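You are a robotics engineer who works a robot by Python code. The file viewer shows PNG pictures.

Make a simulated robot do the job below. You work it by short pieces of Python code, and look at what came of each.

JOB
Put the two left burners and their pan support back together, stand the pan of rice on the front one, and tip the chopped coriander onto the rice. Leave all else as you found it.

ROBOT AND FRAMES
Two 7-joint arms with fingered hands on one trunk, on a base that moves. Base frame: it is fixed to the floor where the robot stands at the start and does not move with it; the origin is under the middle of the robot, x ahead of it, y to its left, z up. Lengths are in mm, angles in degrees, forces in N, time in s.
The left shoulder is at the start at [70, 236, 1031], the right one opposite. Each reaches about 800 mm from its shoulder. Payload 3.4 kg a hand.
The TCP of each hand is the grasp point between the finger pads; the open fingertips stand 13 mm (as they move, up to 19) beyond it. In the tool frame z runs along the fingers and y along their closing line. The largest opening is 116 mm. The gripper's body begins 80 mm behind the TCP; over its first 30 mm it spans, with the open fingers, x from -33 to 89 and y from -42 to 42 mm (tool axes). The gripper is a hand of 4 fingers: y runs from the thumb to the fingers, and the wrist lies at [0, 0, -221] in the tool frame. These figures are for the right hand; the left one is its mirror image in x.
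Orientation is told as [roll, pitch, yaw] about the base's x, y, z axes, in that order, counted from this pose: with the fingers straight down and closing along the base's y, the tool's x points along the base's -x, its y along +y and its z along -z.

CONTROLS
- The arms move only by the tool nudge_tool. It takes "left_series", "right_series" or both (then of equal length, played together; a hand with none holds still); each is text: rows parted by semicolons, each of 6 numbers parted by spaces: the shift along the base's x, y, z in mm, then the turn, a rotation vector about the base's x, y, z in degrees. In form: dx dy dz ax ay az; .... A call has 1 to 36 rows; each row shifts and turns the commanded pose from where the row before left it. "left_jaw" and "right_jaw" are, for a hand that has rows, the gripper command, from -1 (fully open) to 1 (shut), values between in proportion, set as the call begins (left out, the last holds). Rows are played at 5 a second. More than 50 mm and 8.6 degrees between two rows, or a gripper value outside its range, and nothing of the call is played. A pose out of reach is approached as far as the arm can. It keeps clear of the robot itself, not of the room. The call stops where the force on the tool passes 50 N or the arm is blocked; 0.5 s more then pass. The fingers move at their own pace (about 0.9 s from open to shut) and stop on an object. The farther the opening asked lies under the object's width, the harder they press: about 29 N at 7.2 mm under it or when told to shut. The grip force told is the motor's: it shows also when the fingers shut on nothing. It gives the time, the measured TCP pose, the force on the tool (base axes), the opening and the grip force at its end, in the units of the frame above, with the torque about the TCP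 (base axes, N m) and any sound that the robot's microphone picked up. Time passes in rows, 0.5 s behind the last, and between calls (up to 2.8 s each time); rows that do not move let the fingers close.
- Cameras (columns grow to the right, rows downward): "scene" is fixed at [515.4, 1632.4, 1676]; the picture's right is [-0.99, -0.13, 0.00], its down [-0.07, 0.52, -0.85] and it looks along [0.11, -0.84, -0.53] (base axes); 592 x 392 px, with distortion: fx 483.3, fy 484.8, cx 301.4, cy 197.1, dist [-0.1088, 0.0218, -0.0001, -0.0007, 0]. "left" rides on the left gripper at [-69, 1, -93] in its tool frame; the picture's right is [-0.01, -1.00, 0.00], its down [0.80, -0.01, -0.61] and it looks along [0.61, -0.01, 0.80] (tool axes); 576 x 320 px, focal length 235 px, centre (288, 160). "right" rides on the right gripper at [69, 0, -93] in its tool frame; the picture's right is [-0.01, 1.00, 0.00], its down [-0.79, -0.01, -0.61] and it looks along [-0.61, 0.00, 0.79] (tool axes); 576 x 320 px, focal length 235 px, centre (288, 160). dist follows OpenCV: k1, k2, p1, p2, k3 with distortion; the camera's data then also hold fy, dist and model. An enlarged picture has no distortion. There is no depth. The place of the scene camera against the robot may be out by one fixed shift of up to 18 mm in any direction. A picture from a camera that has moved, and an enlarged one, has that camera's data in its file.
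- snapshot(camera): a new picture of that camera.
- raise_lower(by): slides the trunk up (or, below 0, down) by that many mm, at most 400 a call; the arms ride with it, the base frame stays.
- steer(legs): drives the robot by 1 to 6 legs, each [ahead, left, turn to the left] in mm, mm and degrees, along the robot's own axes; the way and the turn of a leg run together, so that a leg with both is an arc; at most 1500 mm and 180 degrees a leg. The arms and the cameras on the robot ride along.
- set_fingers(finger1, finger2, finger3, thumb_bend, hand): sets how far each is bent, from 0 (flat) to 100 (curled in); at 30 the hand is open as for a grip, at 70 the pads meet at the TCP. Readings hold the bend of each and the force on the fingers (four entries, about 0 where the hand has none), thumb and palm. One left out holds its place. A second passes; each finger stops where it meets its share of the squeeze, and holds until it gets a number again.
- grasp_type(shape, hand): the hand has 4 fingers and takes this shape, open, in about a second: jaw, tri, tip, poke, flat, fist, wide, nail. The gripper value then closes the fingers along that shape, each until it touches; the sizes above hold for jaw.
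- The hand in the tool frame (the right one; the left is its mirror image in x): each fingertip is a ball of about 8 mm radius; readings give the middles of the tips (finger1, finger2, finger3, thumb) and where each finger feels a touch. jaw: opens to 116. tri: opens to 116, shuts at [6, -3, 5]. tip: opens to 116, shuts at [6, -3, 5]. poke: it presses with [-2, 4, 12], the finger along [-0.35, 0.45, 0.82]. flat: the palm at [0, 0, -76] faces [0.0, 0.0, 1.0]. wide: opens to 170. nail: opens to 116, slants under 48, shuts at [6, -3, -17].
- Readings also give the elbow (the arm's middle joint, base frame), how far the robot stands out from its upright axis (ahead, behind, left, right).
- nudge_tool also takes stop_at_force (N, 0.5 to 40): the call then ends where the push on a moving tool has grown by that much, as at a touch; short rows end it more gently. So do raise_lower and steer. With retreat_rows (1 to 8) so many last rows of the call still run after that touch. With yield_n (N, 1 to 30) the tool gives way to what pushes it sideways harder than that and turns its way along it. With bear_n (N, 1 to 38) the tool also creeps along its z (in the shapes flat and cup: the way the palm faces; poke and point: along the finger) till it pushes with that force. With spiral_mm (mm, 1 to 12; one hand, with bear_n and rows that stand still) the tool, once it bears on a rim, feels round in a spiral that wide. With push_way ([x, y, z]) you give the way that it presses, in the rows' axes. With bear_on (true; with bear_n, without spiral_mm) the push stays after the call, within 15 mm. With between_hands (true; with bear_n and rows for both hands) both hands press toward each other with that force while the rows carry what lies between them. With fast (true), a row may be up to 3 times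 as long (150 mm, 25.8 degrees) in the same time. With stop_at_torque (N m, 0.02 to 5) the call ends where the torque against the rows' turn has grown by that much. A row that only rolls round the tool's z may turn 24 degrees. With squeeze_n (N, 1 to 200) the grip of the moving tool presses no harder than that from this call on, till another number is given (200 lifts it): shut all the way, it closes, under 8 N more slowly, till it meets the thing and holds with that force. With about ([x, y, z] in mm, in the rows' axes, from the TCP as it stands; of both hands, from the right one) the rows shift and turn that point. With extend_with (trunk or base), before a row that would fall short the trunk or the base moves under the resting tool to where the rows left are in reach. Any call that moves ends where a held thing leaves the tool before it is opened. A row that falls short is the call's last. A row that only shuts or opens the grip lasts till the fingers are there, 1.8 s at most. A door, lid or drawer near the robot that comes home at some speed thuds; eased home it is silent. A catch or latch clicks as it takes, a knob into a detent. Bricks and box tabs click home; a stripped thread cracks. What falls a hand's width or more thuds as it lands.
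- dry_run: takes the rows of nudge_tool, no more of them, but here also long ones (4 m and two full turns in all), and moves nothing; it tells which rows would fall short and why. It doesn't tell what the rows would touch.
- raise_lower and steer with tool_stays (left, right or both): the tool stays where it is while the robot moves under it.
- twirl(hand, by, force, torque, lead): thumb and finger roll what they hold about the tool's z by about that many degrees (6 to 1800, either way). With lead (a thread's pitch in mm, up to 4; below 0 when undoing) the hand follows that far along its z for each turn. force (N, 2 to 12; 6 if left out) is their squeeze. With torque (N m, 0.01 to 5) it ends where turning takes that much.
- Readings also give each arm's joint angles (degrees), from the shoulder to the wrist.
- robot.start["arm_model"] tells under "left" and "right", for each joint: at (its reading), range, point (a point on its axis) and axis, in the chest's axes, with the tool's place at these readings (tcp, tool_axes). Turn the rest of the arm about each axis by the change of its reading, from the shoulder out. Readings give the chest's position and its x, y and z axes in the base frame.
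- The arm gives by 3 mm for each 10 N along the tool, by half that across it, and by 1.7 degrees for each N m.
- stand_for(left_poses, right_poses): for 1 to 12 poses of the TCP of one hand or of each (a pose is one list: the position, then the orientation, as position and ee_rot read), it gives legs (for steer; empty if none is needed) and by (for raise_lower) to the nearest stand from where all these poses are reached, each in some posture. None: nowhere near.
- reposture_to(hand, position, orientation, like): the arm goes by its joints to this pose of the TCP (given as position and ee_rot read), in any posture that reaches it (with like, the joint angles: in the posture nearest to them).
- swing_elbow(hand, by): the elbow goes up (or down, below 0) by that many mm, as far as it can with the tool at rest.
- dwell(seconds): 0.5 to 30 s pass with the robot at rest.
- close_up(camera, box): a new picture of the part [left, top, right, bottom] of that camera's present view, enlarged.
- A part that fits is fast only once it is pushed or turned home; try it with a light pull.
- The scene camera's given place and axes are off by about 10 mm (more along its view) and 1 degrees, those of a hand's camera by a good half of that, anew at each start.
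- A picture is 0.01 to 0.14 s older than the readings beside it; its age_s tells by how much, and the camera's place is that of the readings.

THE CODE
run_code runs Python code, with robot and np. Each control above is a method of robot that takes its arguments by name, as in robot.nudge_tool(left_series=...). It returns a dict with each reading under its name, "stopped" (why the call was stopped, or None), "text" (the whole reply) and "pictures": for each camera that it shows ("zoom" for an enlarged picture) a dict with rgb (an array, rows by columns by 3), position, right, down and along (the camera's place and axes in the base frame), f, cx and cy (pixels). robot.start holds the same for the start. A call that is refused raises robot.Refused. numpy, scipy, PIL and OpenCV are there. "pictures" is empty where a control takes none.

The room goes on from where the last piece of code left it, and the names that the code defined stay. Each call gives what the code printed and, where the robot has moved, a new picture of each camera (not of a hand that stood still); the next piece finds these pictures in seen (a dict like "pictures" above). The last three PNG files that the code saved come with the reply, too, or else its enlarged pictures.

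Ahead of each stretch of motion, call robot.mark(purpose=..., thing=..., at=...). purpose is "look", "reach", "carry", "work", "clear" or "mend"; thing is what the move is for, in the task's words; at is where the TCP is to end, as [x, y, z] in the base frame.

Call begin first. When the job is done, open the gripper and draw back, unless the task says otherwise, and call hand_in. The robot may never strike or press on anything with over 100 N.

Request:
begin()

```text
The code runs in /workdir/runs/start0.
time: 0.0
left_position: [498.2, 137.1, 1166.6]
left_ee_rot: [0.0, 0.1, 0.0]
left_force: [0.7, -0.3, -0.8]
left_moment: [-0.02, -0.01, -0.02]
left_opening: 115.7
left_grasp_force: 0.1
left_shape: jaw
left_bend: [30.0, 30.0, 30.0, 30.0]
left_finger forces: [0.0, 0.0, 0.0, 0.0, 0.1, 0.0]
left_fingertips: [[-18.8, 66.3, 4.4], [19.3, 66.4, 4.8], [18.9, -66.1, 5.9], [-18.7, -65.2, 5.1]]
left_joint angles: [142.6, 6.1, -127.7, 38.7, -36.1, 115.1, -63.1]
left_elbow: [251.5, 241.9, 1235.7]
right_position: [355.8, -206.8, 1109.3]
right_ee_rot: [-0.1, 0.1, 0.0]
right_force: [-0.1, -0.7, -0.3]
right_moment: [0.01, -0.01, -0.01]
right_opening: 116.0
right_grasp_force: 0.1
right_shape: jaw
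right_bend: [30.0, 30.0, 30.0, 30.0]
right_finger forces: [0.0, 0.0, 0.0, 0.0, 0.0, 0.1]
right_fingertips: [[18.9, 65.4, 4.2], [-18.7, 65.4, 5.1], [-19.0, -66.0, 4.9], [19.2, -66.2, 4.8]]
right_joint angles: [-13.1, 138.4, 51.5, 100.4, 143.3, -103.1, -44.5]
right_elbow: [138.7, -398.4, 1239.4]
trunk travel left (down, up): [-538.0, 402.0]
robot x, y, heading: [-0.4, 1.6, -0.2]
stands out: [593.0, 263.0, 318.0, 479.0]
chest position: [3.2, -0.9, 1031.7]
chest axes: [[1.0, 0.0, -0.0023], [0.0, 1.0, 0.0006], [0.0023, -0.0006, 1.0]]
at 0 s; pictures: scene, right, left
```

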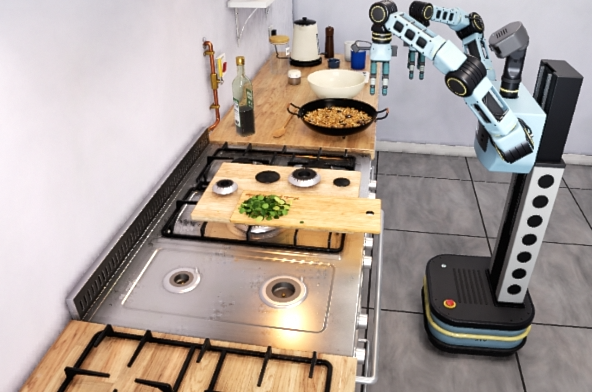

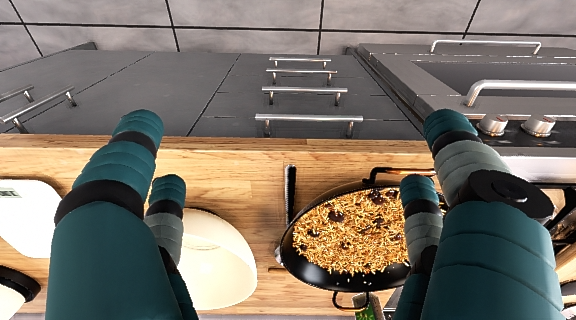

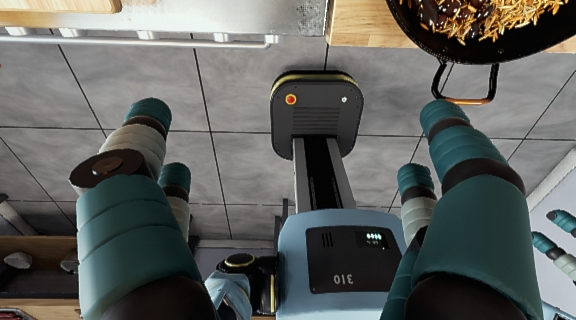

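```python
import numpy as np, json
from PIL import Image
print(robot.start.keys())
for k,v in robot.start['pictures'].items():
    print(k, {a:(np.round(b,4).tolist() if a!='rgb' and not isinstance(b,str) else (b.shape if a=='rgb' else b)) for a,b in v.items()})
print(robot.start['arm_model'])
r=robot.close_up(camera='scene', box=[150,130,400,300])
print(r['text'])
z=r['pictures']['zoom']; print({a:b for a,b in z.items() if a!='rgb'}, z['rgb'].shape)
r2=robot.close_up(camera='scene', box=[30,220,400,392])
r3=robot.close_up(camera='scene', box=[200,10,420,160])
```

```text
dict_keys(['stopped', 'text', 'time', 'left_position', 'left_ee_rot', 'left_force', 'left_moment', 'left_opening', 'left_grasp_force', 'left_shape', 'left_bend', 'left_finger forces', 'left_fingertips', 'left_joint angles', 'left_elbow', 'right_position', 'right_ee_rot', 'right_force', 'right_moment', 'right_opening', 'right_grasp_force', 'right_shape', 'right_bend', 'right_finger forces', 'right_fingertips', 'right_joint angles', 'right_elbow', 'trunk travel left (down, up)', 'robot x, y, heading', 'stands out', 'chest position', 'chest axes', 'pictures', 'arm_model'])
scene {'position': [515.4, 1632.4, 1676.0], 'right': [-0.9911, -0.1329, 0.0], 'down': [-0.0698, 0.5209, -0.8507], 'along': [0.113, -0.8432, -0.5256], 'f': 483.3, 'cx': 301.4, 'cy': 197.1, 'fy': 484.8, 'dist': [-0.1088, 0.0218, -0.0001, -0.0007, 0.0], 'model': 'radial', 'age_s': 0.102, 'rgb': (392, 592, 3)}
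right {'position': [286.0, -206.7, 1201.7], 'right': [0.0086, 1.0, 0.0008], 'down': [0.7953, -0.0072, 0.6062], 'along': [0.6062, -0.0046, -0.7953], 'f': 234.8, 'cx': 288.0, 'cy': 160.0, 'age_s': 0.099, 'rgb': (320, 576, 3)}
left {'position': [565.7, 138.0, 1258.4], 'right': [0.011, -1.0, -0.0015], 'down': [-0.7956, -0.0097, 0.6057], 'along': [-0.6057, -0.0055, -0.7957], 'f': 234.8, 'cx': 288.0, 'cy': 160.0, 'age_s': 0.105, 'rgb': (320, 576, 3)}
{'left': {'at': [142.62, 6.1, -127.7, 38.67, -36.08, 115.07, -63.13], 'range': [[-66.0, 170.0], [-23.0, 147.0], [-147.0, 147.0], [2.0, 144.0], [-164.0, 164.0], [-115.0, 115.0], [-172.0, 172.0]], 'point': [[67.6, 169.8, 0.2], [67.6, 236.7, 0.1], [117.0, 245.4, 65.1], [247.6, 243.3, 207.9], [324.6, 223.2, 270.5], [490.9, 138.9, 359.0], [491.2, 138.8, 304.0]], 'axis': [[0.0, -1.0, 0.0006], [-0.796, 0.0003, 0.6053], [-0.6018, -0.1068, -0.7914], [0.5904, 0.6078, -0.531], [-0.8059, 0.4083, -0.4287], [0.4514, 0.8923, 0.0013], [-0.0055, 0.0013, 1.0]], 'slides': [False, False, False, False, False, False, False], 'tcp': [492.2, 138.6, 137.5], 'tool_axes': [[-1.0, -0.0006, -0.0055], [-0.0006, 1.0, -0.0013], [0.0055, -0.0013, -1.0]]}, 'right': {'at': [-13.15, 138.36, 51.48, 100.39, 143.32, -103.11, -44.52], 'range': [[-66.0, 170.0], [-23.0, 147.0], [-147.0, 147.0], [2.0, 144.0], [-164.0, 164.0], [-115.0, 115.0], [-172.0, 172.0]], 'point': [[67.6, -168.6, 0.3], [67.6, -235.5, 0.4], [81.4, -290.0, 60.2], [134.4, -400.4, 210.1], [209.0, -348.6, 254.8], [349.7, -205.1, 302.0], [349.9, -205.1, 247.0]], 'axis': [[0.0, -1.0, 0.0006], [-0.9743, 0.0001, 0.2251], [0.1683, -0.6641, 0.7285], [-0.6692, 0.4657, 0.5791], [0.6816, 0.6951, 0.2287], [0.7135, -0.7007, 0.0031], [0.0035, -0.0008, -1.0]], 'slides': [False, False, False, False, False, False, False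], 'tcp': [350.5, -205.3, 80.5], 'tool_axes': [[-1.0, -0.0008, -0.0035], [-0.0008, 1.0, -0.0008], [0.0035, -0.0008, -1.0]]}}
2.28 times; it has an f, cx and cy of its own
{'position': array([ 515.4, 1632.4, 1676. ]), 'right': array([-0.9911, -0.1329,  0.    ]), 'down': array([-0.0698,  0.5209, -0.8507]), 'along': array([ 0.113 , -0.8432, -0.5256]), 'f': 1103.9, 'cx': 357.7, 'cy': 154.5, 'age_s': 0.102} (393, 592, 3)
at 0 s; pictures: 002_zoom.png, 003_zoom.png, 004_zoom.png
```

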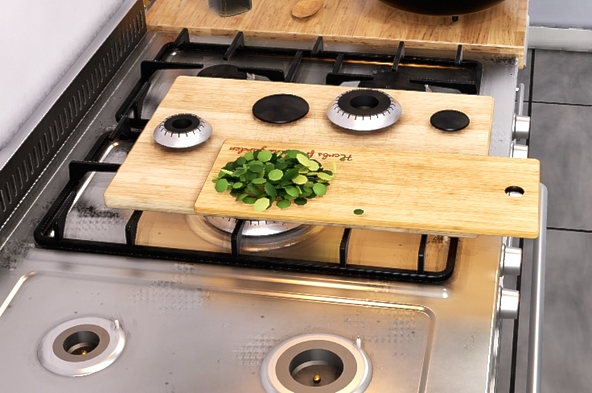

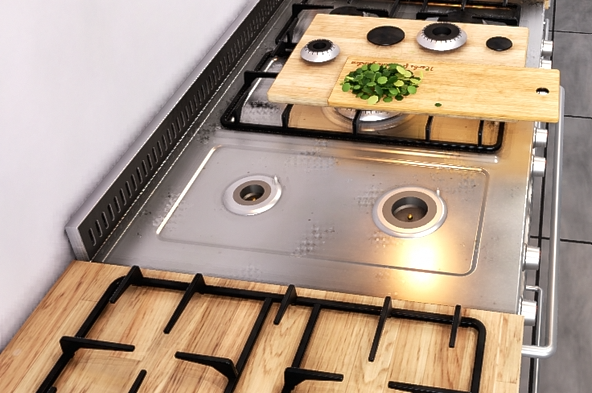

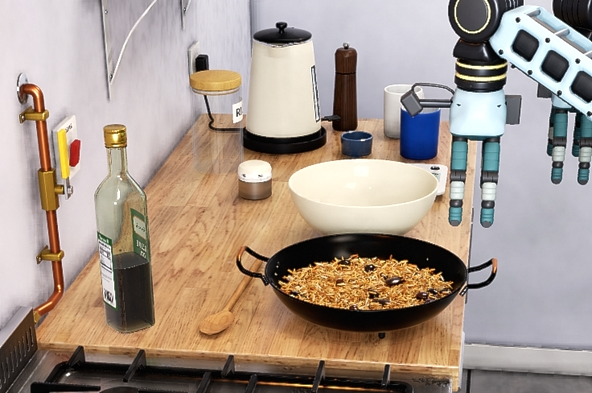

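```python
import cv2
def save(p,name):
    Image.fromarray(p['rgb'] if isinstance(p,dict) else p).save(name)
Z={}
def zoom(cam,box,name=None):
    r=robot.close_up(camera=cam,box=box); z=r['pictures']['zoom']
    if name: Z[name]=z
    return z
def ray(p,u,v):
    fx=p['f']; fy=p.get('fy',fx)
    if 'dist' in p and p['dist'] is not None:
        K=np.array([[fx,0,p['cx']],[0,fy,p['cy']],[0,0,1.]])
        x,y=cv2.undistortPoints(np.array([[[u,v]]],float),K,np.array(p['dist'],float))[0,0]
    else:
        x=(u-p['cx'])/fx; y=(v-p['cy'])/fy
    d=np.array(p['along'])+x*np.array(p['right'])+y*np.array(p['down'])
    return np.array(p['position'],float), d/np.linalg.norm(d)
def onz(p,u,v,z):
    o,d=ray(p,u,v); return o+d*(z-o[2])/d[2]
def proj(p,P):
    P=np.array(P,float)-np.array(p['position']); 
    x=P@np.array(p['right'])/(P@np.array(p['along'])); y=P@np.array(p['down'])/(P@np.array(p['along']))
    if 'dist' in p:
        k1,k2,p1,p2,k3=p['dist']; r2=x*x+y*y; s=1+k1*r2+k2*r2*r2
        x,y=x*s+2*p1*x*y+p2*(r2+2*x*x), y*s+p1*(r2+2*y*y)+2*p2*x*y
    return np.array([p['cx']+p['f']*x, p['cy']+p.get('fy',p['f'])*y])
def tri(*obs):
    A=np.zeros((3,3));b=np.zeros(3);R=[]
    for p,u,v in obs:
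        o,d=ray(p,u,v); M=np.eye(3)-np.outer(d,d); A+=M;b+=M@o;R.append((o,M))
    X=np.linalg.solve(A,b)
    return X,[round(float(np.linalg.norm(M@(X-o))),1) for o,M in R]
S0=robot.start['pictures']
zoom('scene',[195,155,290,218],'a');zoom('scene',[270,155,365,218],'b');zoom('scene',[235,255,330,318],'c')
```

```text
at 0 s; pictures: 005_zoom.png, 006_zoom.png, 007_zoom.png
```

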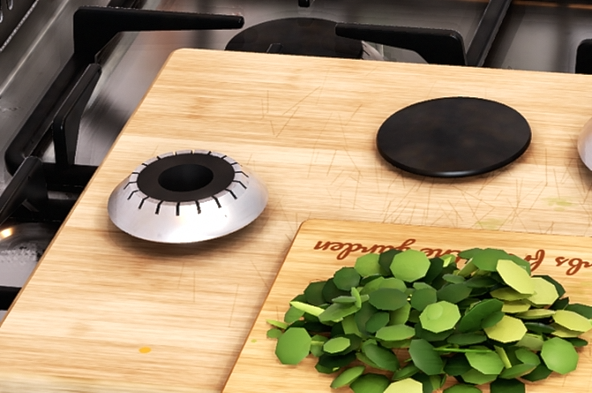

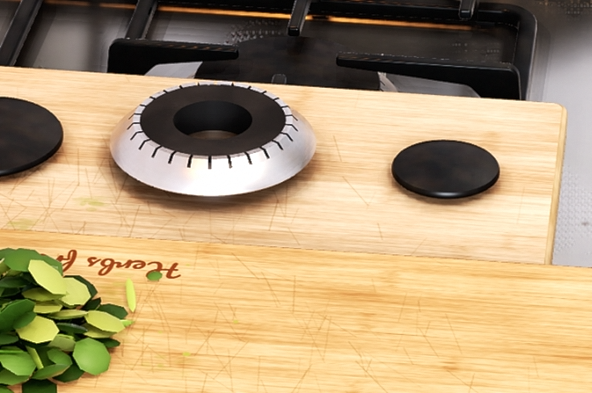

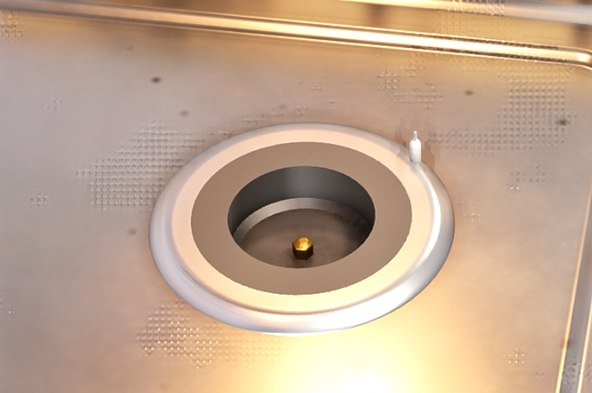

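```python
zoom('scene',[135,250,230,313],'d');zoom('scene',[40,300,360,392],'e');zoom('scene',[280,80,395,156],'f')
```

```text
at 0 s; pictures: 008_zoom.png, 009_zoom.png, 010_zoom.png
```

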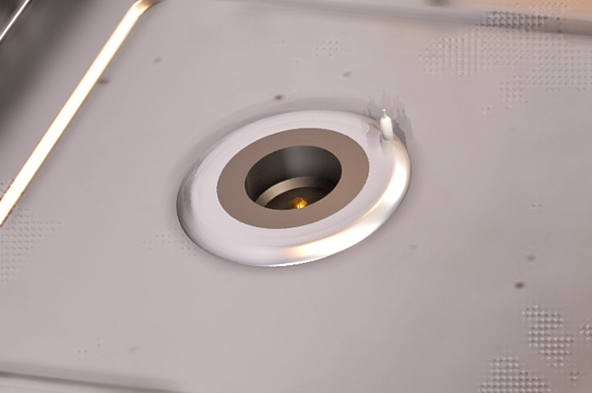

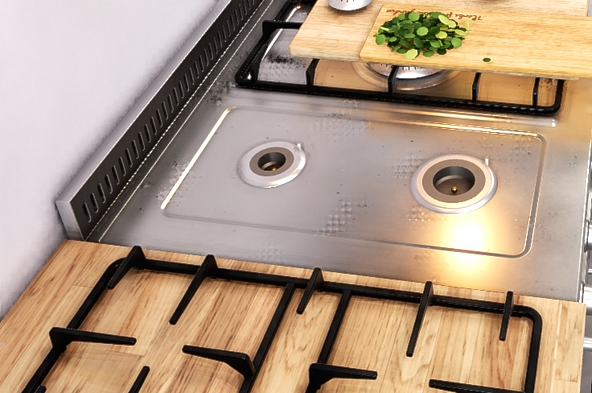

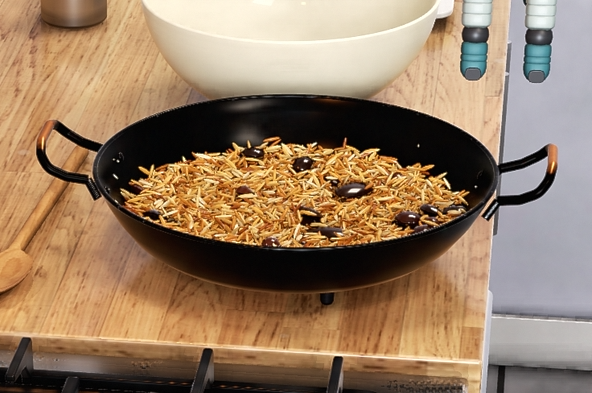

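```python
zoom('right',[260,150,440,320],'r1');zoom('left',[370,0,576,120],'l1');zoom('left',[0,0,340,100],'l2')
for k in ['r1','l1','l2']: print(k,Z[k]['rgb'].shape,Z[k]['f'],Z[k]['cx'],Z[k]['cy'])
```

```text
r1 (320, 576, 3) 442.0 171.3 18.8
l1 (320, 576, 3) 626.1 -192.0 426.7
l2 (320, 576, 3) 397.8 487.9 271.1
at 0 s; pictures: 011_zoom.png, 012_zoom.png, 013_zoom.png
```

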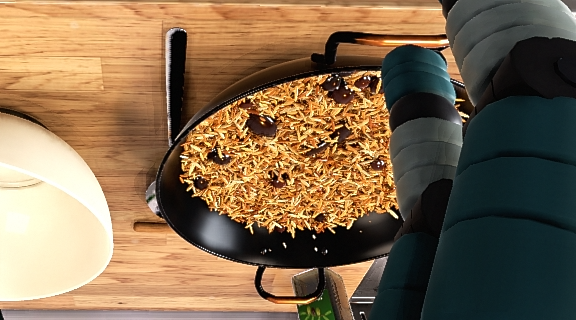

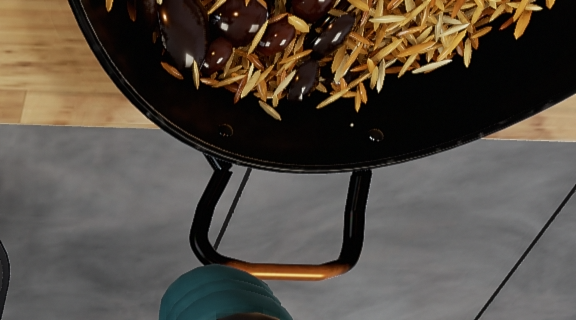

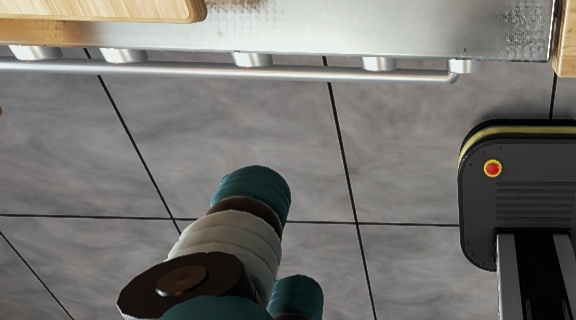

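```python
print('near handle',tri((Z['f'],553,160),(Z['l1'],283,271),(Z['r1'],392,41)))
print('near handle LR',tri((Z['l1'],283,271),(Z['r1'],392,41)))
print('far handle',tri((Z['f'],46,134),(Z['r1'],290,300)))
print('corner', tri((Z['f'],480,364),(Z['l2'],560,66)))
for z in (880,900,920):
    print(z,'front base',onz(Z['c'],302,217,z),'rear base',onz(Z['d'],293,177,z), 'corner',onz(Z['f'],480,364,z))
zoom('scene',[340,130,420,392],'g');zoom('scene',[310,95,390,148],'h');zoom('scene',[180,185,400,262],'i')
```

```text
near handle (array([ 441.90632517,  -78.25208551, 1005.37984822]), [21.6, 17.0, 9.6])
near handle LR (array([457.34946385, -73.55313396, 997.7180241 ]), [2.4, 2.4])
far handle (array([ 794.68730599,  -87.21417193, 1011.77801186]), [3.0, 3.0])
corner (array([485.58392721,  80.42250304, 917.98202719]), [20.4, 20.4])
880 front base [672.98811872 780.49617376 880.        ] rear base [930.28022424 775.74889393 880.        ] corner [462.79593114  -6.5172518  880.        ]
900 front base [669.02861825 801.90079251 900.        ] rear base [919.856098   797.27279107 900.        ] corner [464.11764142  34.66157362 900.        ]
920 front base [665.06911778 823.30541126 920.        ] rear base [909.43197177 818.7966882  920.        ] corner [465.43935169  75.84039905 920.        ]
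at 0 s; pictures: 014_zoom.png, 015_zoom.png, 016_zoom.png
```

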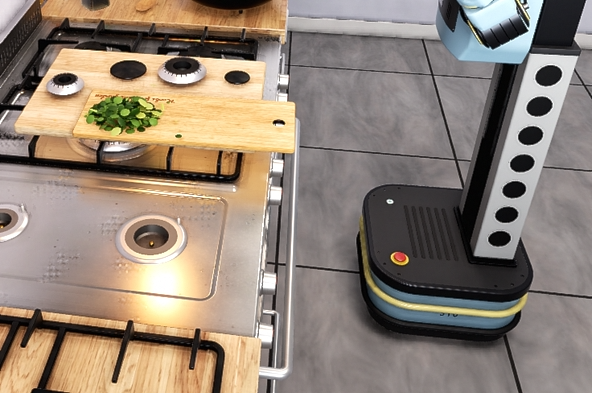

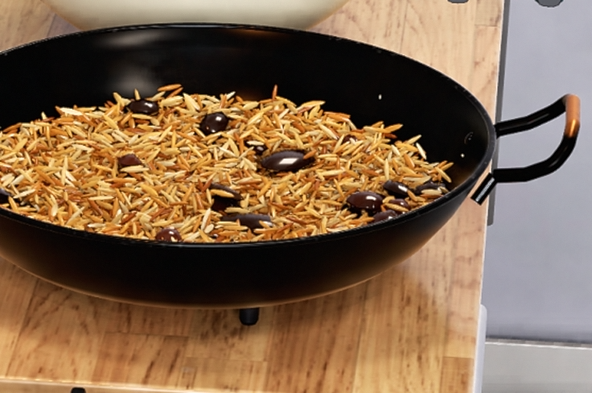

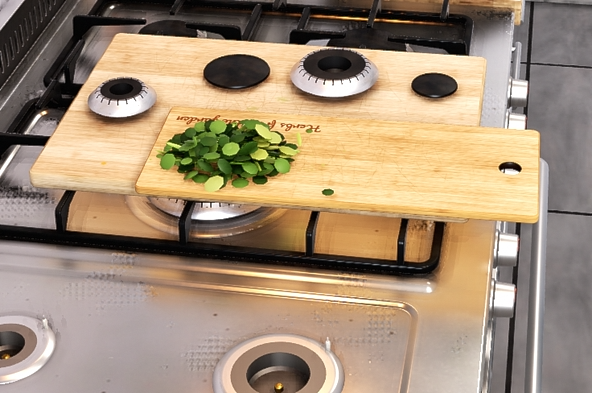

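```python
from scipy.spatial.transform import Rotation as Rot
R0=np.array([[-1,0,0],[0,1,0],[0,0,-1.]])
def toolR(rpy): return Rot.from_euler('xyz',rpy,degrees=True).as_matrix()@R0
def tips(r,h):
    return np.array(r[h+'_position'])+np.array(r[h+'_fingertips'])@toolR(r[h+'_ee_rot']).T
z=zoom('scene',[350,35,440,100],'fing')
from PIL import ImageDraw
def overlay(p,pts,name,scale=2,lines=None,col='red'):
    im=Image.fromarray(p['rgb']).resize((p['rgb'].shape[1]*scale,p['rgb'].shape[0]*scale),Image.LANCZOS); d=ImageDraw.Draw(im)
    for P in pts:
        u,v=(proj(p,P)+0.5)*scale; d.ellipse([u-2,v-2,u+2,v+2],fill=col)
    for L in (lines or []):
        q=[tuple((proj(p,P)+0.5)*scale) for P in L]; d.line(q,fill=col,width=1)
    im.save(name)
T=np.vstack([tips(robot.start,'left'),tips(robot.start,'right')])
print(T,[proj(z,t) for t in T])
overlay(z,T,'o.png')
```

```text
[[ 516.99229192  203.4        1162.16719453]
 [ 478.89165182  203.5        1161.83369215]
 [ 479.28973135   71.         1160.73299569]
 [ 516.89107034   71.9        1161.46737013]
 [ 336.8924992  -141.40742999 1105.0188552 ]
 [ 374.49087114 -141.40900078 1104.05323359]
 [ 374.79162001 -272.80845159 1104.48204518]
 [ 336.59185334 -273.00827675 1104.64906549]] [array([101.63429891, 373.03923562]), array([174.48393153, 377.06764243]), array([174.39056303, 297.75886396]), array([107.58888712, 294.14161795]), array([394.77358014, 285.03742306]), array([334.45374146, 283.9952656 ]), array([325.34158041, 221.43262538]), array([382.84896373, 223.37324494])]
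at 0 s; pictures: o.png
```

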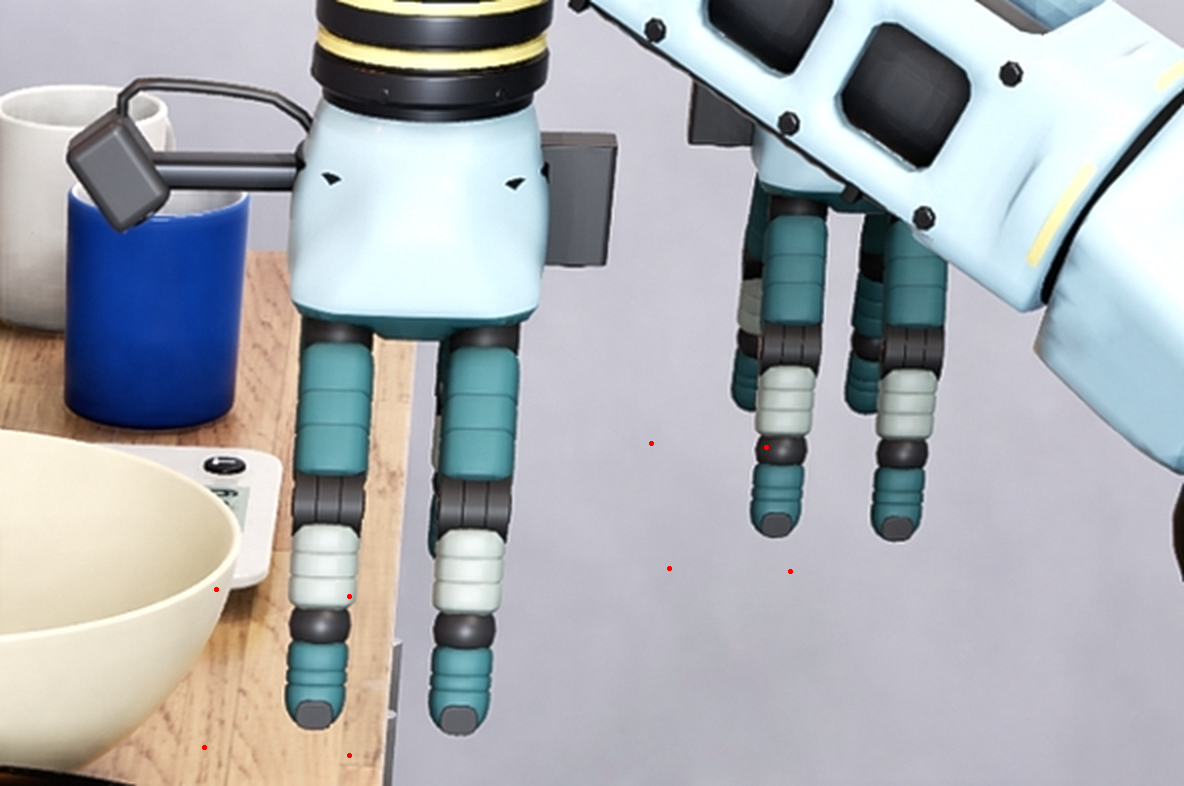

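```python
from scipy.optimize import least_squares
def corr(p,x):
    q=dict(p); R=Rot.from_rotvec(x[3:6],degrees=True).as_matrix()
    q['position']=np.array(p['position'])+x[:3]
    for k in ('right','down','along'): q[k]=R@np.array(p[k])
    return q
SC_OBS=[(Z['fing'],T[0],(157.5,351.5),1.5),(Z['fing'],T[1],(229.5,354.5),1.5),(Z['fing'],T[5],(387.5,257),1.5),(Z['fing'],T[4],(447.5,259),1.5),(Z['fing'],T[6],(375,193),2.5),(Z['fing'],T[7],(432,194),2.5),
 (Z['f'],np.array([457.3,-73.6,997.7]),(553,160),8)]
def fit_scene():
    def res(x):
        r=[]
        for p,P,uv,s in SC_OBS: r+=list((proj(corr(p,x),P)-uv)/s)
        return np.r_[r,x[:3]/12,x[3:]/0.8]
    s=least_squares(res,np.zeros(6)); print(np.round(s.x,2),np.round(s.fun,1)); return s.x
XS=fit_scene()
def C(p): return corr(p,XS)
print('near handle',tri((C(Z['f']),553,160),(Z['l1'],283,271),(Z['r1'],392,41)))
print('far handle',tri((C(Z['f']),46,134),(Z['r1'],290,300)))
print('corner', tri((C(Z['f']),480,364),(Z['l2'],560,66)))
np.set_printoptions(precision=1,suppress=True)
for z in (880,900,920):
    print(z,'front base',onz(C(Z['c']),302,217,z),'rear base',onz(C(Z['d']),293,177,z), 'corner',onz(C(Z['f']),480,364,z),onz(Z['l2'],560,66,z))
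for z in (940,960,980):
    print(z,'small crown',onz(C(Z['a']),186,177,z),'big cap',onz(C(Z['a']),454,134,z),'big crown',onz(C(Z['b']),213,118,z),'small cap',onz(C(Z['b']),445,166,z))
    print('   herb board',[onz(C(Z['i']),u,v,z) for u,v in [(171,107),(540,131),(538,218),(135,188)]])
    print('   big board',[onz(C(Z['i']),u,v,z) for u,v in [(118,33),(487,56),(28,177)]])
```

```text
[12.43 -1.14  4.28  0.63 -0.69  0.37] [-0.5 -0.2  0.4  0.1 -0.6  0.3 -0.  -0.7  0.4  0.4  0.8  0.6 -0.7 -0.4
  1.  -0.1  0.4  0.8 -0.9  0.5]
near handle (array([455.60684547, -73.76623124, 996.80099953]), [3.1, 1.2, 4.0])
far handle (array([ 826.52111671,  -79.84139995, 1000.221986  ]), [2.9, 2.9])
corner (array([500.4587613 ,  79.59352845, 904.34855599]), [3.4, 3.4])
880 front base [699.9 792.4 880. ] rear base [957.9 786.1 880. ] corner [496.2  29.4 880. ] [499.6  75.9 880. ]
900 front base [695.6 813.4 900. ] rear base [947.1 807.3 900. ] corner [496.9  69.4 900. ] [503.1  79.2 900. ]
920 front base [691.3 834.4 920. ] rear base [936.4 828.4 920. ] corner [497.7 109.4 920. ] [506.6  82.5 920. ]
940 small crown [942.7 420.7 940. ] big cap [821.  364.1 940. ] big crown [711.1 335.5 940. ] small cap [592.9 369.3 940. ]
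   herb board [array([877.1, 453.3, 940. ]), array([474.4, 454.8, 940. ]), array([476.1, 611.8, 940. ]), array([875.5, 609.7, 940. ])]
   big board [array([983. , 291.8, 940. ]), array([535.9, 297.6, 940. ]), array([989. , 603.8, 940. ])]
960 small crown [931.5 453.4 960. ] big cap [813.1 398.3 960. ] big crown [706.2 370.5 960. ] small cap [591.2 403.4 960. ]
   herb board [array([867.6, 485.1, 960. ]), array([475.8, 486.6, 960. ]), array([477.5, 639.4, 960. ]), array([866.1, 637.3, 960. ])]
   big board [array([970.7, 328. , 960. ]), array([535.7, 333.6, 960. ]), array([976.6, 631.6, 960. ])]
980 small crown [920.3 486.1 980. ] big cap [805.2 432.6 980. ] big crown [701.2 405.6 980. ] small cap [589.4 437.5 980. ]
   herb board [array([858.2, 516.9, 980. ]), array([477.2, 518.4, 980. ]), array([478.9, 666.9, 980. ]), array([856.7, 664.9, 980. ])]
   big board [array([958.4, 364.2, 980. ]), array([535.5, 369.7, 980. ]), array([964.1, 659.4, 980. ])]
at 0 s; pictures: none, as the robot has not moved
```

```python
zoom('left',[240,20,420,170],'l3');zoom('scene',[400,230,560,370],'base');zoom('right',[330,20,576,160],'r2')
```

```text
at 0 s; pictures: 018_zoom.png, 019_zoom.png, 020_zoom.png
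```

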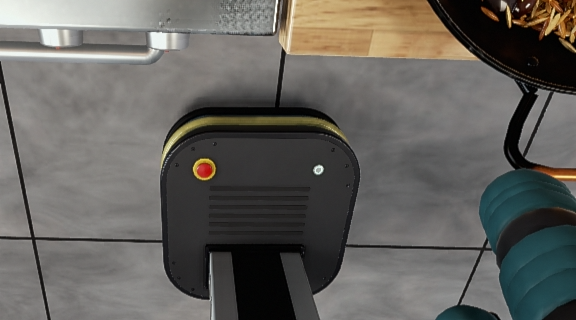

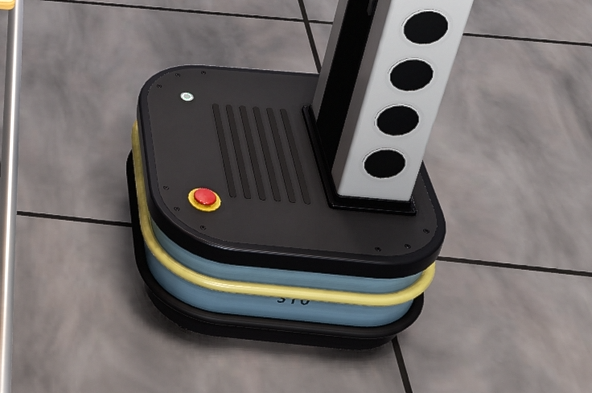

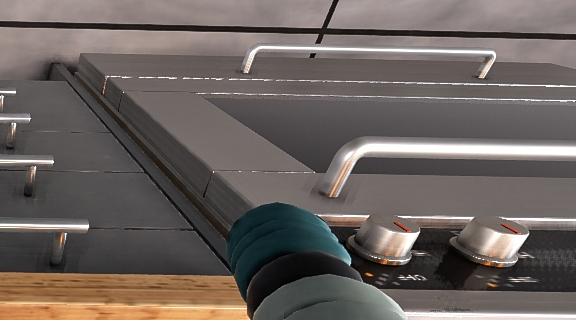

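```python
print('estop',tri((Z['l3'],204,168),(C(Z['base']),205,196)))
print('led',tri((Z['l3'],318,170),(C(Z['base']),187,97)))
zt=tri((Z['l3'],318,170),(C(Z['base']),187,97))[0][2]
for u,v in [(260,131),(163,220),(355,200)]: print(onz(Z['l3'],u,v,zt))
for u,v in [(260,117)]: print('bumper',onz(Z['l3'],u,v,zt-90))
print('oven handle',tri((Z['l3'],150,55),(Z['r2'],350,150)))
print('knob',tri((Z['l3'],168,49),(Z['r2'],392,224)))
for z in (100,150,200,250): print(z,onz(Z['r2'],255,49,z),onz(Z['r2'],245,72,z))
AM=robot.start['arm_model']
def fk(h,q):
    m=AM[h]; R=np.eye(3); t=np.zeros(3); pts=[]
    for i in range(7):
        a=np.array(m['axis'][i],float); a/=np.linalg.norm(a); p=np.array(m['point'][i],float)
        pts.append(R@p+t)
        Ri=Rot.from_rotvec(a*np.radians(q[i]-m['at'][i])).as_matrix()
        t=R@(p-Ri@p)+t; R=R@Ri
    return R@np.array(m['tcp'])+t, R@np.array(m['tool_axes']).T, np.array(pts)
for h in ('left','right'):
    p,R,pts=fk(h,robot.start[h+'_joint angles']); print(p,R,pts,np.linalg.norm(pts[3]-pts[1]),np.linalg.norm(pts[5]-pts[3]))
    print(fk(h,[0,0,0,0,0,0,0]))
```

```text
estop (array([139.2, 122.5, 245.9]), [3.8, 3.8])
led (array([ 136.9, -121.4,  239. ]), [1.6, 1.6])
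[220.7  10.2 239. ]
[ 14.7 214.3 239. ]
[  69.6 -214.1  239. ]
bumper [220.8   1.5 149. ]
oven handle (array([459.6, 183.8, 723.9]), [2.0, 2.0])
knob (array([482.9, 161.6, 824.2]), [0.3, 0.3])
100 [496.2 421.3 100. ] [536. 417. 100.]
150 [486.6 392.8 150. ] [524.7 388.7 150. ]
200 [477.1 364.3 200. ] [513.3 360.4 200. ]
250 [467.6 335.8 250. ] [502.  332.1 250. ]
[492.1 138.7 137.2] [[-1. -0.  0.]
 [-0.  1. -0.]
 [-0. -0. -1.]] [[ 67.6 169.8   0.2]
 [ 67.6 236.7   0.1]
 [117.  245.4  65.1]
 [247.7 243.3 207.8]
 [324.7 223.2 270.4]
 [491.  138.8 358.7]
 [491.3 138.7 303.7]] 274.9989090887454 304.83677444242045
(array([  69.4,  236.2, -798.3]), array([[ 0.,  1.,  0.],
       [ 1., -0., -0.],
       [-0.,  0., -1.]]), array([[  67.6,  169.8,    0.2],
       [  67.6,  236.7,    0.2],
       [  67.8,  236.6,  -81.9],
       [  96.9,  236.5, -273.2],
       [  68.4,  236.4, -370.4],
       [  68.9,  236.3, -576.8],
       [  69. ,  236.3, -631.8]]))
[ 350.4 -205.2   80.8] [[-1. -0.  0.]
 [-0.  1. -0.]
 [-0. -0. -1.]] [[  67.6 -168.6    0.3]
 [  67.6 -235.5    0.4]
 [  81.4 -290.    60.2]
 [ 134.2 -400.2  210.3]
 [ 208.8 -348.4  255. ]
 [ 349.3 -204.8  302.3]
 [ 349.6 -204.8  247.3]] 275.0060732595835 304.86355962530115
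(array([  69.5, -235.9, -798.1]), array([[-0.,  1.,  0.],
       [ 1.,  0., -0.],
       [-0.,  0., -1.]]), array([[  67.6, -168.6,    0.3],
       [  67.6, -235.5,    0.4],
       [  67.8, -235.5,  -81.7],
       [  96.9, -235.6, -273. ],
       [  68.5, -235.7, -370.2],
       [  69. , -235.8, -576.6],
       [  69.1, -235.8, -631.6]]))
at 0 s; pictures: none, as the robot has not moved
```

```python
def Rz(a): return Rot.from_euler('z',a,degrees=True).as_matrix()
def ik(h,base,cz,P,R,q0,w=0.02):
    Rb=Rz(base[2]); c=np.array([base[0],base[1],cz])+Rb@np.array([3.5,-2.5,0])
    Pl=Rb.T@(np.array(P)-c); Rl=Rb.T@R
    lo,hi=np.array(AM[h]['range']).T; q0=np.clip(np.array(q0,float),lo+0.5,hi-0.5); mid=(lo+hi)/2
    def res(q):
        p,Rr,_=fk(h,q); return np.r_[p-Pl,Rot.from_matrix(Rr@Rl.T).as_rotvec()*200,w*(q-q0),2*((q-mid)/(hi-lo)*2)**5]
    s=least_squares(res,q0,bounds=(lo,hi)); p,Rr,pts=fk(h,s.x)
    return s.x,np.linalg.norm(s.fun[:6]),c+Rb@pts[3]
def simpath(h,base,cz,way,q0,n=5):
    q=np.array(q0,float)
    Rb=Rz(base[2]); c=np.array([base[0],base[1],cz]); p,R,_=fk(h,q); p=c+Rb@p; R=Rb@R
    for P,rpy in way:
        R1=toolR(rpy); rv=Rot.from_matrix(R1@R.T).as_rotvec(); e=0
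        for t in np.linspace(0,1,n+1)[1:]:
            q,err,el=ik(h,base,cz,p+(np.array(P)-p)*t,Rot.from_rotvec(rv*t).as_matrix()@R,q); e=max(e,err)
        p=np.array(P,float);R=R1
        print(P,rpy,'q',q,'err %.1f max %.1f'%(err,e),'elbow',el)
    return q
way=[((925,470,1120),(0,0,0)),((925,470,975),(0,0,0)),((943,817,1020),(0,0,0)),((943,817,925),(0,0,0)),((590,425,970),(0,0,0)),((693,823,925),(0,0,0))]
for base in [(180,580,-60),(195,640,-75)]:
    print(base); simpath('left',base,1231,way,robot.start['left_joint angles'])
print(robot.stand_for(left_poses=[list(P)+list(r) for P,r in way]))
```

```text
(180, 580, -60)
(925, 470, 1120) (0, 0, 0) q [ 120.3   66.9 -115.    51.8  -83.    99.7  -47. ] err 0.0 max 0.0 elbow [ 687.1  652.7 1287.1]
(925, 470, 975) (0, 0, 0) q [ 91.5  71.8 -99.8  57.3 -85.1  83.3 -44.8] err 0.0 max 0.0 elbow [ 691.9  663.8 1229.3]
(943, 817, 1020) (0, 0, 0) q [ 72.8 103.2 -79.4  45.  -83.   88.4 -87.9] err 0.0 max 0.0 elbow [ 638.6  799.5 1246.3]
(943, 817, 925) (0, 0, 0) q [ 56.9  97.4 -93.8  40.4 -58.1  70.6 -92.7] err 0.0 max 0.0 elbow [ 653.1  778.8 1233.1]
(590, 425, 970) (0, 0, 0) q [ 58.3  81.8 -66.  135.1 -98.3  87.9  22.6] err 0.0 max 0.0 elbow [ 680.3  715.7 1206.8]
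(693, 823, 925) (0, 0, 0) q [  31.6  143.3 -102.3  119.   -53.6   30.3  -81.3] err 0.0 max 5.6 elbow [ 523.7  825.4 1400. ]
(195, 640, -75)
(925, 470, 1120) (0, 0, 0) q [ 131.    87.4 -111.    62.4  -98.   108.5  -41.6] err 0.0 max 0.1 elbow [ 711.7  667.3 1249. ]
(925, 470, 975) (0, 0, 0) q [ 88.8  91.8 -95.6  67.1 -87.4  83.8 -39.8] err 0.0 max 0.0 elbow [ 709.7  683.6 1227.8]
(943, 817, 1020) (0, 0, 0) q [ 69.2 124.8 -91.6  56.1 -69.7  81.4 -85.4] err 0.0 max 0.0 elbow [ 640.2  814.4 1277.2]
(943, 817, 925) (0, 0, 0) q [  72.4  118.2 -112.1   52.6  -58.5   66.7  -88.9] err 0.0 max 0.0 elbow [ 657.7  798.1 1252.5]
(590, 425, 970) (0, 0, 0) q [ 52.9  97.1 -63.4 138.6 -94.9  80.1  28. ] err 0.0 max 0.0 elbow [ 705.2  701.8 1246.1]
(693, 823, 925) (0, 0, 0) q [   9.   141.2 -115.9  122.6   22.5   19.6 -146.3] err 0.1 max 19.7 elbow [ 613.6  723.6 1423.5]
{'stopped': None, 'text': 'legs: None\nby: None', 'legs': None, 'by': None, 'pictures': {}}
at 0 s; pictures: scene
```

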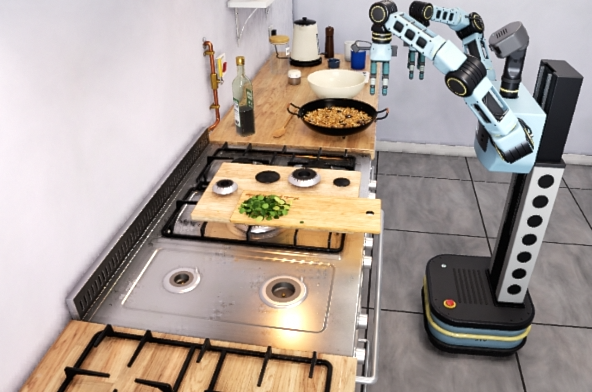

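```python
def rr(a,b,r,z,c=(0,0,0)):
    pts=[]
    for k,(sx,sy) in enumerate([(1,1),(-1,1),(-1,-1),(1,-1)]):
        for t in np.linspace(0,90,10)+90*k:
            pts.append([sx*(a-r)+r*np.cos(np.radians(t)),sy*(b-r)+r*np.sin(np.radians(t)),z])
    pts.append(pts[0]); return np.array(pts)@Rz(c[2]).T+[c[0],c[1],0]
overlay(C(Z['base']),[],'o1.png',lines=[rr(220,215,110,240),rr(232,227,122,165),rr(228,223,118,50)])
overlay(Z['l3'],[],'o2.png',lines=[rr(220,215,110,240),rr(232,227,122,165),rr(228,223,118,50)])
for u,v in [(255,49),(492,52)]:
    print([onz(Z['r2'],u,v,z) for z in (150,180,210)])
```

```text
[array([486.6, 392.8, 150. ]), array([480.9, 375.7, 180. ]), array([475.2, 358.6, 210. ])]
[array([495.2, 818.1, 150. ]), array([489.3, 788.8, 180. ]), array([483.3, 759.6, 210. ])]
at 0 s; pictures: o1.png, o2.png
```

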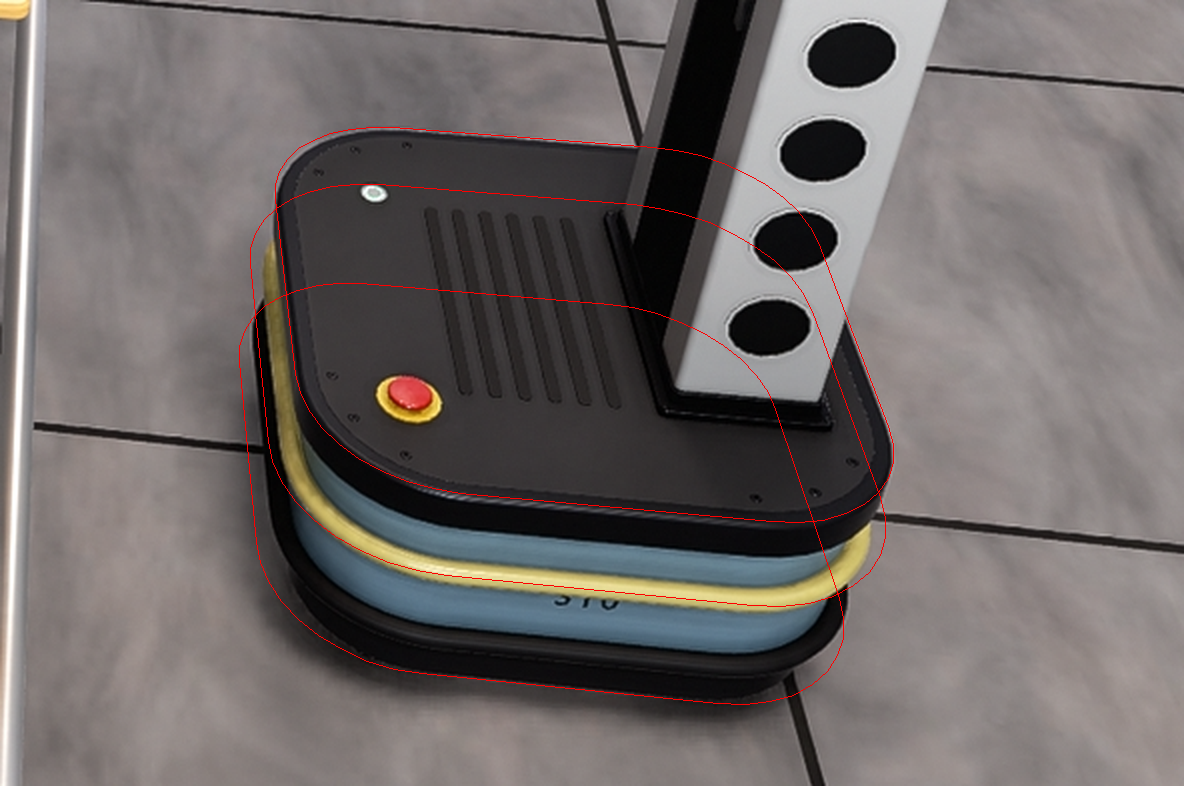

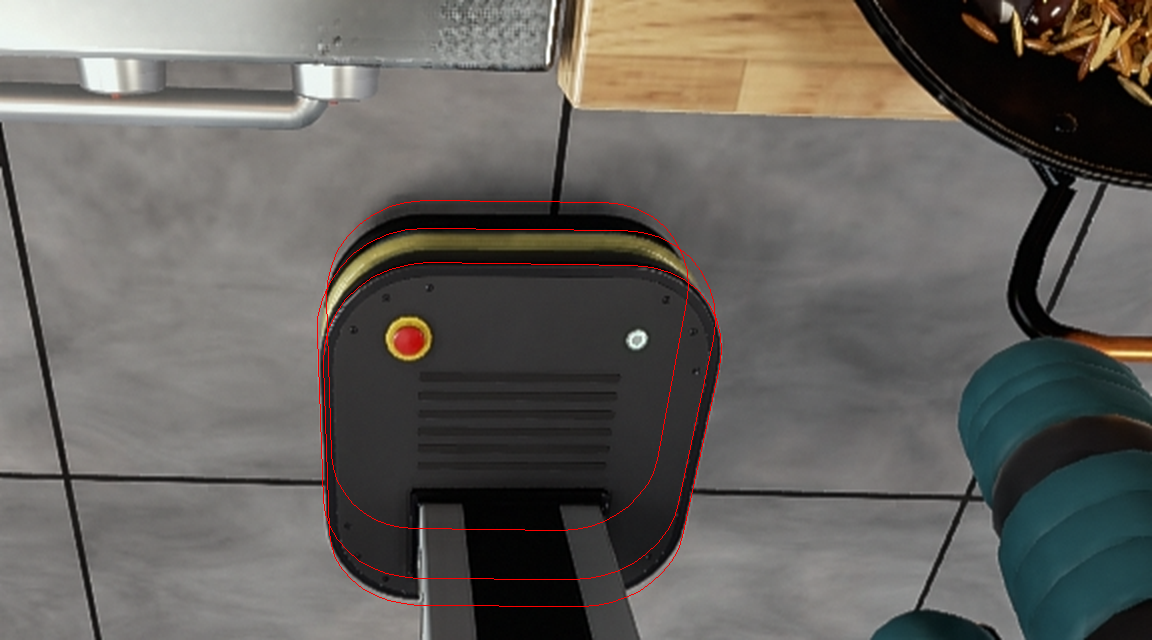

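```python
ST={'r':robot.start}
def upd(r):
    if 'left_position' in r: ST['r']=r
    return r
def brief(r,hs=('left',)):
    print('t',r.get('time'),'stopped:',r.get('stopped'),'base',r.get('robot x, y, heading'),'chest',r.get('chest position'))
    for h in hs:
        print(h,r[h+'_position'],r[h+'_ee_rot'],'F',r[h+'_force'],'M',r[h+'_moment'],'open',r[h+'_opening'],'grip',r[h+'_grasp_force'],'\n   q',r[h+'_joint angles'],'elb',r[h+'_elbow'],'ff',r[h+'_finger forces'],'bend',r[h+'_bend'])
    known=set(robot.start.keys())
    extra={k:v for k,v in r.items() if k not in known}
    if extra: print('extra',extra)
def leg_to(x,y,hd):
    bx,by,bh=ST['r']['robot x, y, heading']; th=np.radians(hd-bh)
    t=Rz(bh)[:2,:2].T@np.array([x-bx,y-by])
    if abs(th)>1e-4:
        V=np.array([[np.sin(th)/th,-(1-np.cos(th))/th],[(1-np.cos(th))/th,np.sin(th)/th]]); t=np.linalg.solve(V,t)
    return [round(float(t[0]),1),round(float(t[1]),1),round(float(hd-bh),1)]
way=[((925,470,1120),(0,0,0)),((925,470,975),(0,0,0)),((943,817,1020),(0,0,0)),((943,817,925),(0,0,0)),((590,425,970),(0,0,0)),((943,817,925),(0,0,0)),((703,400,970),(0,0,0)),((693,823,1020),(0,0,0)),((693,823,925),(0,0,0))]
q=simpath('left',(170,650,-68),1221,way,robot.start['left_joint angles'],n=8)
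print(leg_to(170,650,-68))
robot.mark(purpose='reach',thing='small burner crown',at=[925,470,975])
r=upd(robot.raise_lower(by=190)); brief(r)
r=upd(robot.steer(legs=[leg_to(168,645,-68)])); brief(r,('left','right')); print(r['stands out'])
```

```text
(925, 470, 1120) (0, 0, 0) q [ 119.3   64.8 -114.    39.5  -84.6  101.2  -49.4] err 0.0 max 0.0 elbow [ 680.8  641.8 1279.8]
(925, 470, 975) (0, 0, 0) q [ 91.2  71.7 -98.1  48.3 -85.1  85.2 -45.7] err 0.0 max 0.0 elbow [ 688.6  661.1 1219.6]
(943, 817, 1020) (0, 0, 0) q [ 61.5 110.5 -78.3  48.9 -72.8  85.1 -83.2] err 0.0 max 0.0 elbow [ 638.7  825.5 1259. ]
(943, 817, 925) (0, 0, 0) q [ 48.7 104.1 -93.6  45.9 -50.3  67.6 -88.6] err 0.0 max 0.0 elbow [ 654.9  801.9 1245.2]
(590, 425, 970) (0, 0, 0) q [ 50.3  81.1 -54.6 128.2 -96.8  90.5  23.3] err 0.0 max 0.0 elbow [ 683.8  715.  1192.1]
(943, 817, 925) (0, 0, 0) q [ 57.1 104.3 -97.1  46.  -55.4  69.1 -87.4] err 0.0 max 0.0 elbow [ 652.8  806.6 1239.6]
(703, 400, 970) (0, 0, 0) q [ 57.4  79.2 -59.2 104.9 -95.9  90.3   2.1] err 0.0 max 0.0 elbow [ 685.4  704.3 1192.8]
(693, 823, 1020) (0, 0, 0) q [104.6 147.  -86.6 114.1 -95.8 115.  -55.8] err 48.9 max 48.9 elbow [ 496.5  928.7 1168.2]
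(693, 823, 925) (0, 0, 0) q [  -3.6  142.5  -96.   123.2   20.4   20.9 -135.9] err 0.0 max 50.7 elbow [ 592.9  734.2 1420.4]
[-235.9, 670.9, -67.8]
t 2.9 stopped: None base [-0.4, 1.6, -0.2] chest [3.6, 0.0, 1219.0]
left [499.1, 136.7, 1355.5] [0.0, 0.1, 0.0] F [-0.6, 0.6, 0.1] M [-0.02, -0.02, 0.02] open 115.7 grip 0.1 
   q [142.5, 5.6, -127.9, 37.7, -35.9, 115.6, -63.5] elb [249.4, 239.5, 1424.4] ff [0.1, 0.0, 0.0, 0.0, 0.0, 0.1] bend [30.0, 30.0, 30.0, 30.0]
t 7.5 stopped: None base [164.9, 647.4, -66.7] chest [164.2, 643.8, 1218.1]
left [486.1, 243.1, 1354.7] [-0.1, 0.0, -66.9] F [-0.6, 0.4, 0.0] M [0.02, -0.03, -0.01] open 115.7 grip 0.1 
   q [142.5, 5.6, -128.0, 37.5, -35.9, 115.7, -63.5] elb [483.4, 510.8, 1430.3] ff [0.0, 0.0, 0.1, 0.0, 0.1, 0.0] bend [30.0, 30.0, 30.0, 30.0]
right [114.8, 237.4, 1299.2] [0.1, 0.2, -66.7] F [-0.4, -0.1, -0.2] M [0.01, -0.01, 0.03] open 116.0 grip 0.2 
   q [-13.2, 138.5, 51.7, 99.9, 143.5, -103.5, -44.6] elb [-151.4, 364.9, 1428.5] ff [0.0, 0.1, 0.0, 0.0, 0.0, 0.0] bend [30.0, 30.0, 30.0, 30.0]
extra {'cut short': 'leg 1'}
[594.0, 263.0, 315.0, 479.0]
at 8 s; pictures: scene, right, left
```

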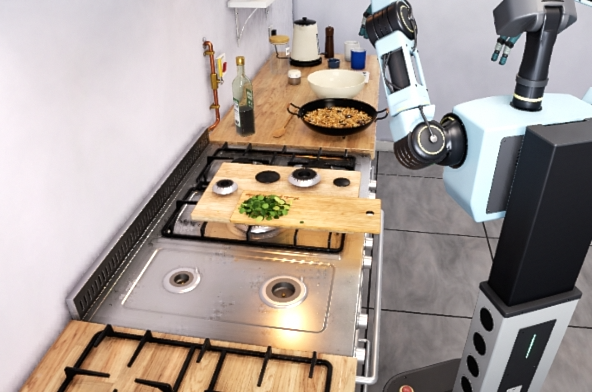

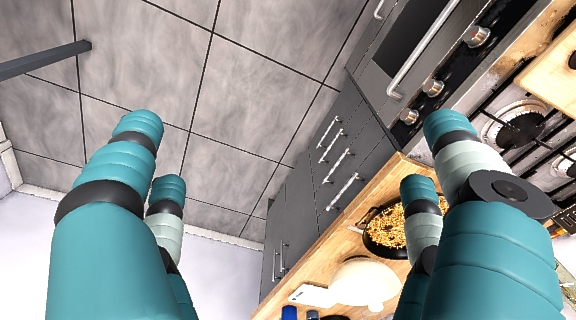

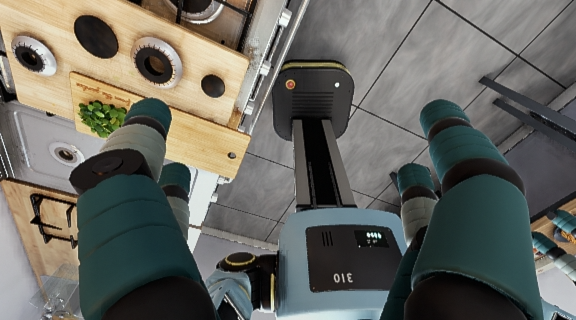

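```python
print(r['text'])
P1=dict(seen)
zoom('left',[0,0,140,90],'m1');zoom('left',[115,20,255,110],'m2');zoom('left',[0,90,180,300],'m3')
```

```text
time: 7.5
left_position: [486.1, 243.1, 1354.7]
left_ee_rot: [-0.1, 0.0, -66.9]
left_force: [-0.6, 0.4, 0.0]
left_moment: [0.02, -0.03, -0.01]
left_opening: 115.7
left_grasp_force: 0.1
left_shape: jaw
left_bend: [30.0, 30.0, 30.0, 30.0]
left_finger forces: [0.0, 0.0, 0.1, 0.0, 0.1, 0.0]
left_fingertips: [[-18.8, 66.3, 4.4], [19.3, 66.4, 4.8], [18.9, -66.1, 5.9], [-18.7, -65.2, 5.1]]
left_joint angles: [142.5, 5.6, -128.0, 37.5, -35.9, 115.7, -63.5]
left_elbow: [483.4, 510.8, 1430.3]
right_position: [114.8, 237.4, 1299.2]
right_ee_rot: [0.1, 0.2, -66.7]
right_force: [-0.4, -0.1, -0.2]
right_moment: [0.01, -0.01, 0.03]
right_opening: 116.0
right_grasp_force: 0.2
right_shape: jaw
right_bend: [30.0, 30.0, 30.0, 30.0]
right_finger forces: [0.0, 0.1, 0.0, 0.0, 0.0, 0.0]
right_fingertips: [[18.9, 65.4, 4.2], [-18.7, 65.4, 5.1], [-19.0, -66.0, 4.9], [19.2, -66.2, 4.8]]
right_joint angles: [-13.2, 138.5, 51.7, 99.9, 143.5, -103.5, -44.6]
right_elbow: [-151.4, 364.9, 1428.5]
trunk travel left (down, up): [-725.0, 215.0]
robot x, y, heading: [164.9, 647.4, -66.7]
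stands out: [594.0, 263.0, 315.0, 479.0]
chest position: [164.2, 643.8, 1218.1]
chest axes: [[0.3941, -0.9191, -0.0026], [0.9191, 0.3941, 0.0008], [0.0003, -0.0027, 1.0]]
cut short: leg 1
at 8 s; pictures: 026_zoom.png, 027_zoom.png, 028_zoom.png
```

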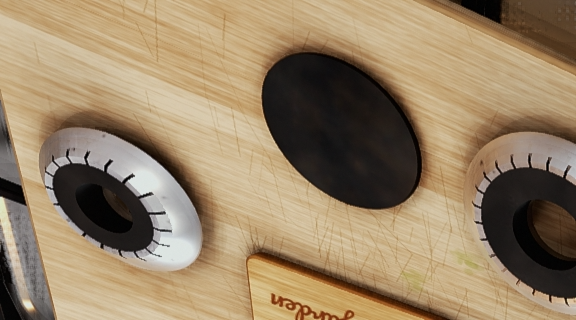

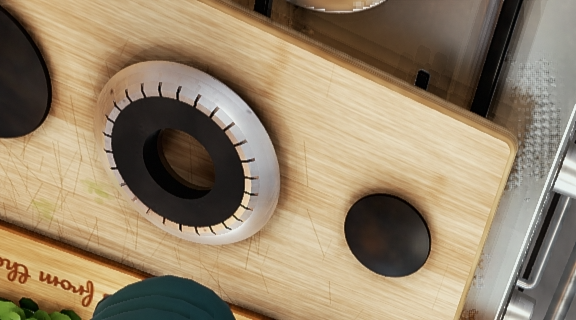

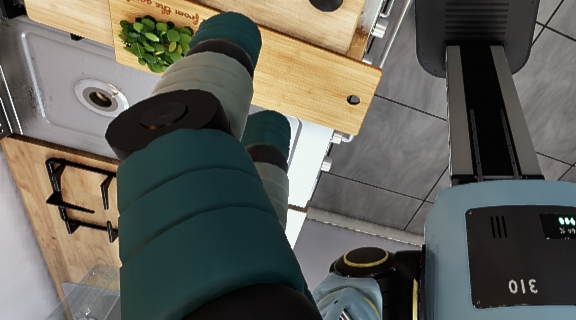

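```python
zoom('left',[230,30,370,150],'m4');zoom('right',[330,0,470,100],'m5')
print('small crown top',tri((C(Z['a']),186,177),(Z['m1'],103,207)))
print('big cap top',tri((C(Z['a']),454,134),(Z['m1'],340,131)))
print('big crown top',tri((C(Z['b']),213,118),(Z['m2'],178,161)))
print('small cap top',tri((C(Z['b']),445,166),(Z['m2'],387,236)))
print('herb corner',tri((C(Z['a']),304,219),(Z['m1'],249,256)))
print('big board corner',tri((C(Z['b']),561,103),(Z['m2'],513,143)))
print('herb hole',tri((C(Z['i']),510,168),(Z['m3'],353,100)))
print('rear base',tri((C(Z['d']),293,177),(Z['m3'],101,97)))
```

```text
small crown top (array([918.5, 487. , 979.3]), [1.9, 1.9])
big cap top (array([810.7, 402.9, 961.8]), [1.6, 1.6])
big crown top (array([699.8, 404.6, 978.8]), [1.7, 1.7])
small cap top (array([589.2, 407.5, 962.1]), [1.8, 1.8])
herb corner (array([861.3, 494.3, 964.7]), [2.8, 2.8])
big board corner (array([537.5, 329.1, 956. ]), [1.8, 1.8])
herb hole (array([503.9, 565.7, 964.6]), [1.4, 1.4])
rear base (array([945.1, 807.2, 898.3]), [2.6, 2.6])
at 8 s; pictures: 029_zoom.png, 030_zoom.png
```

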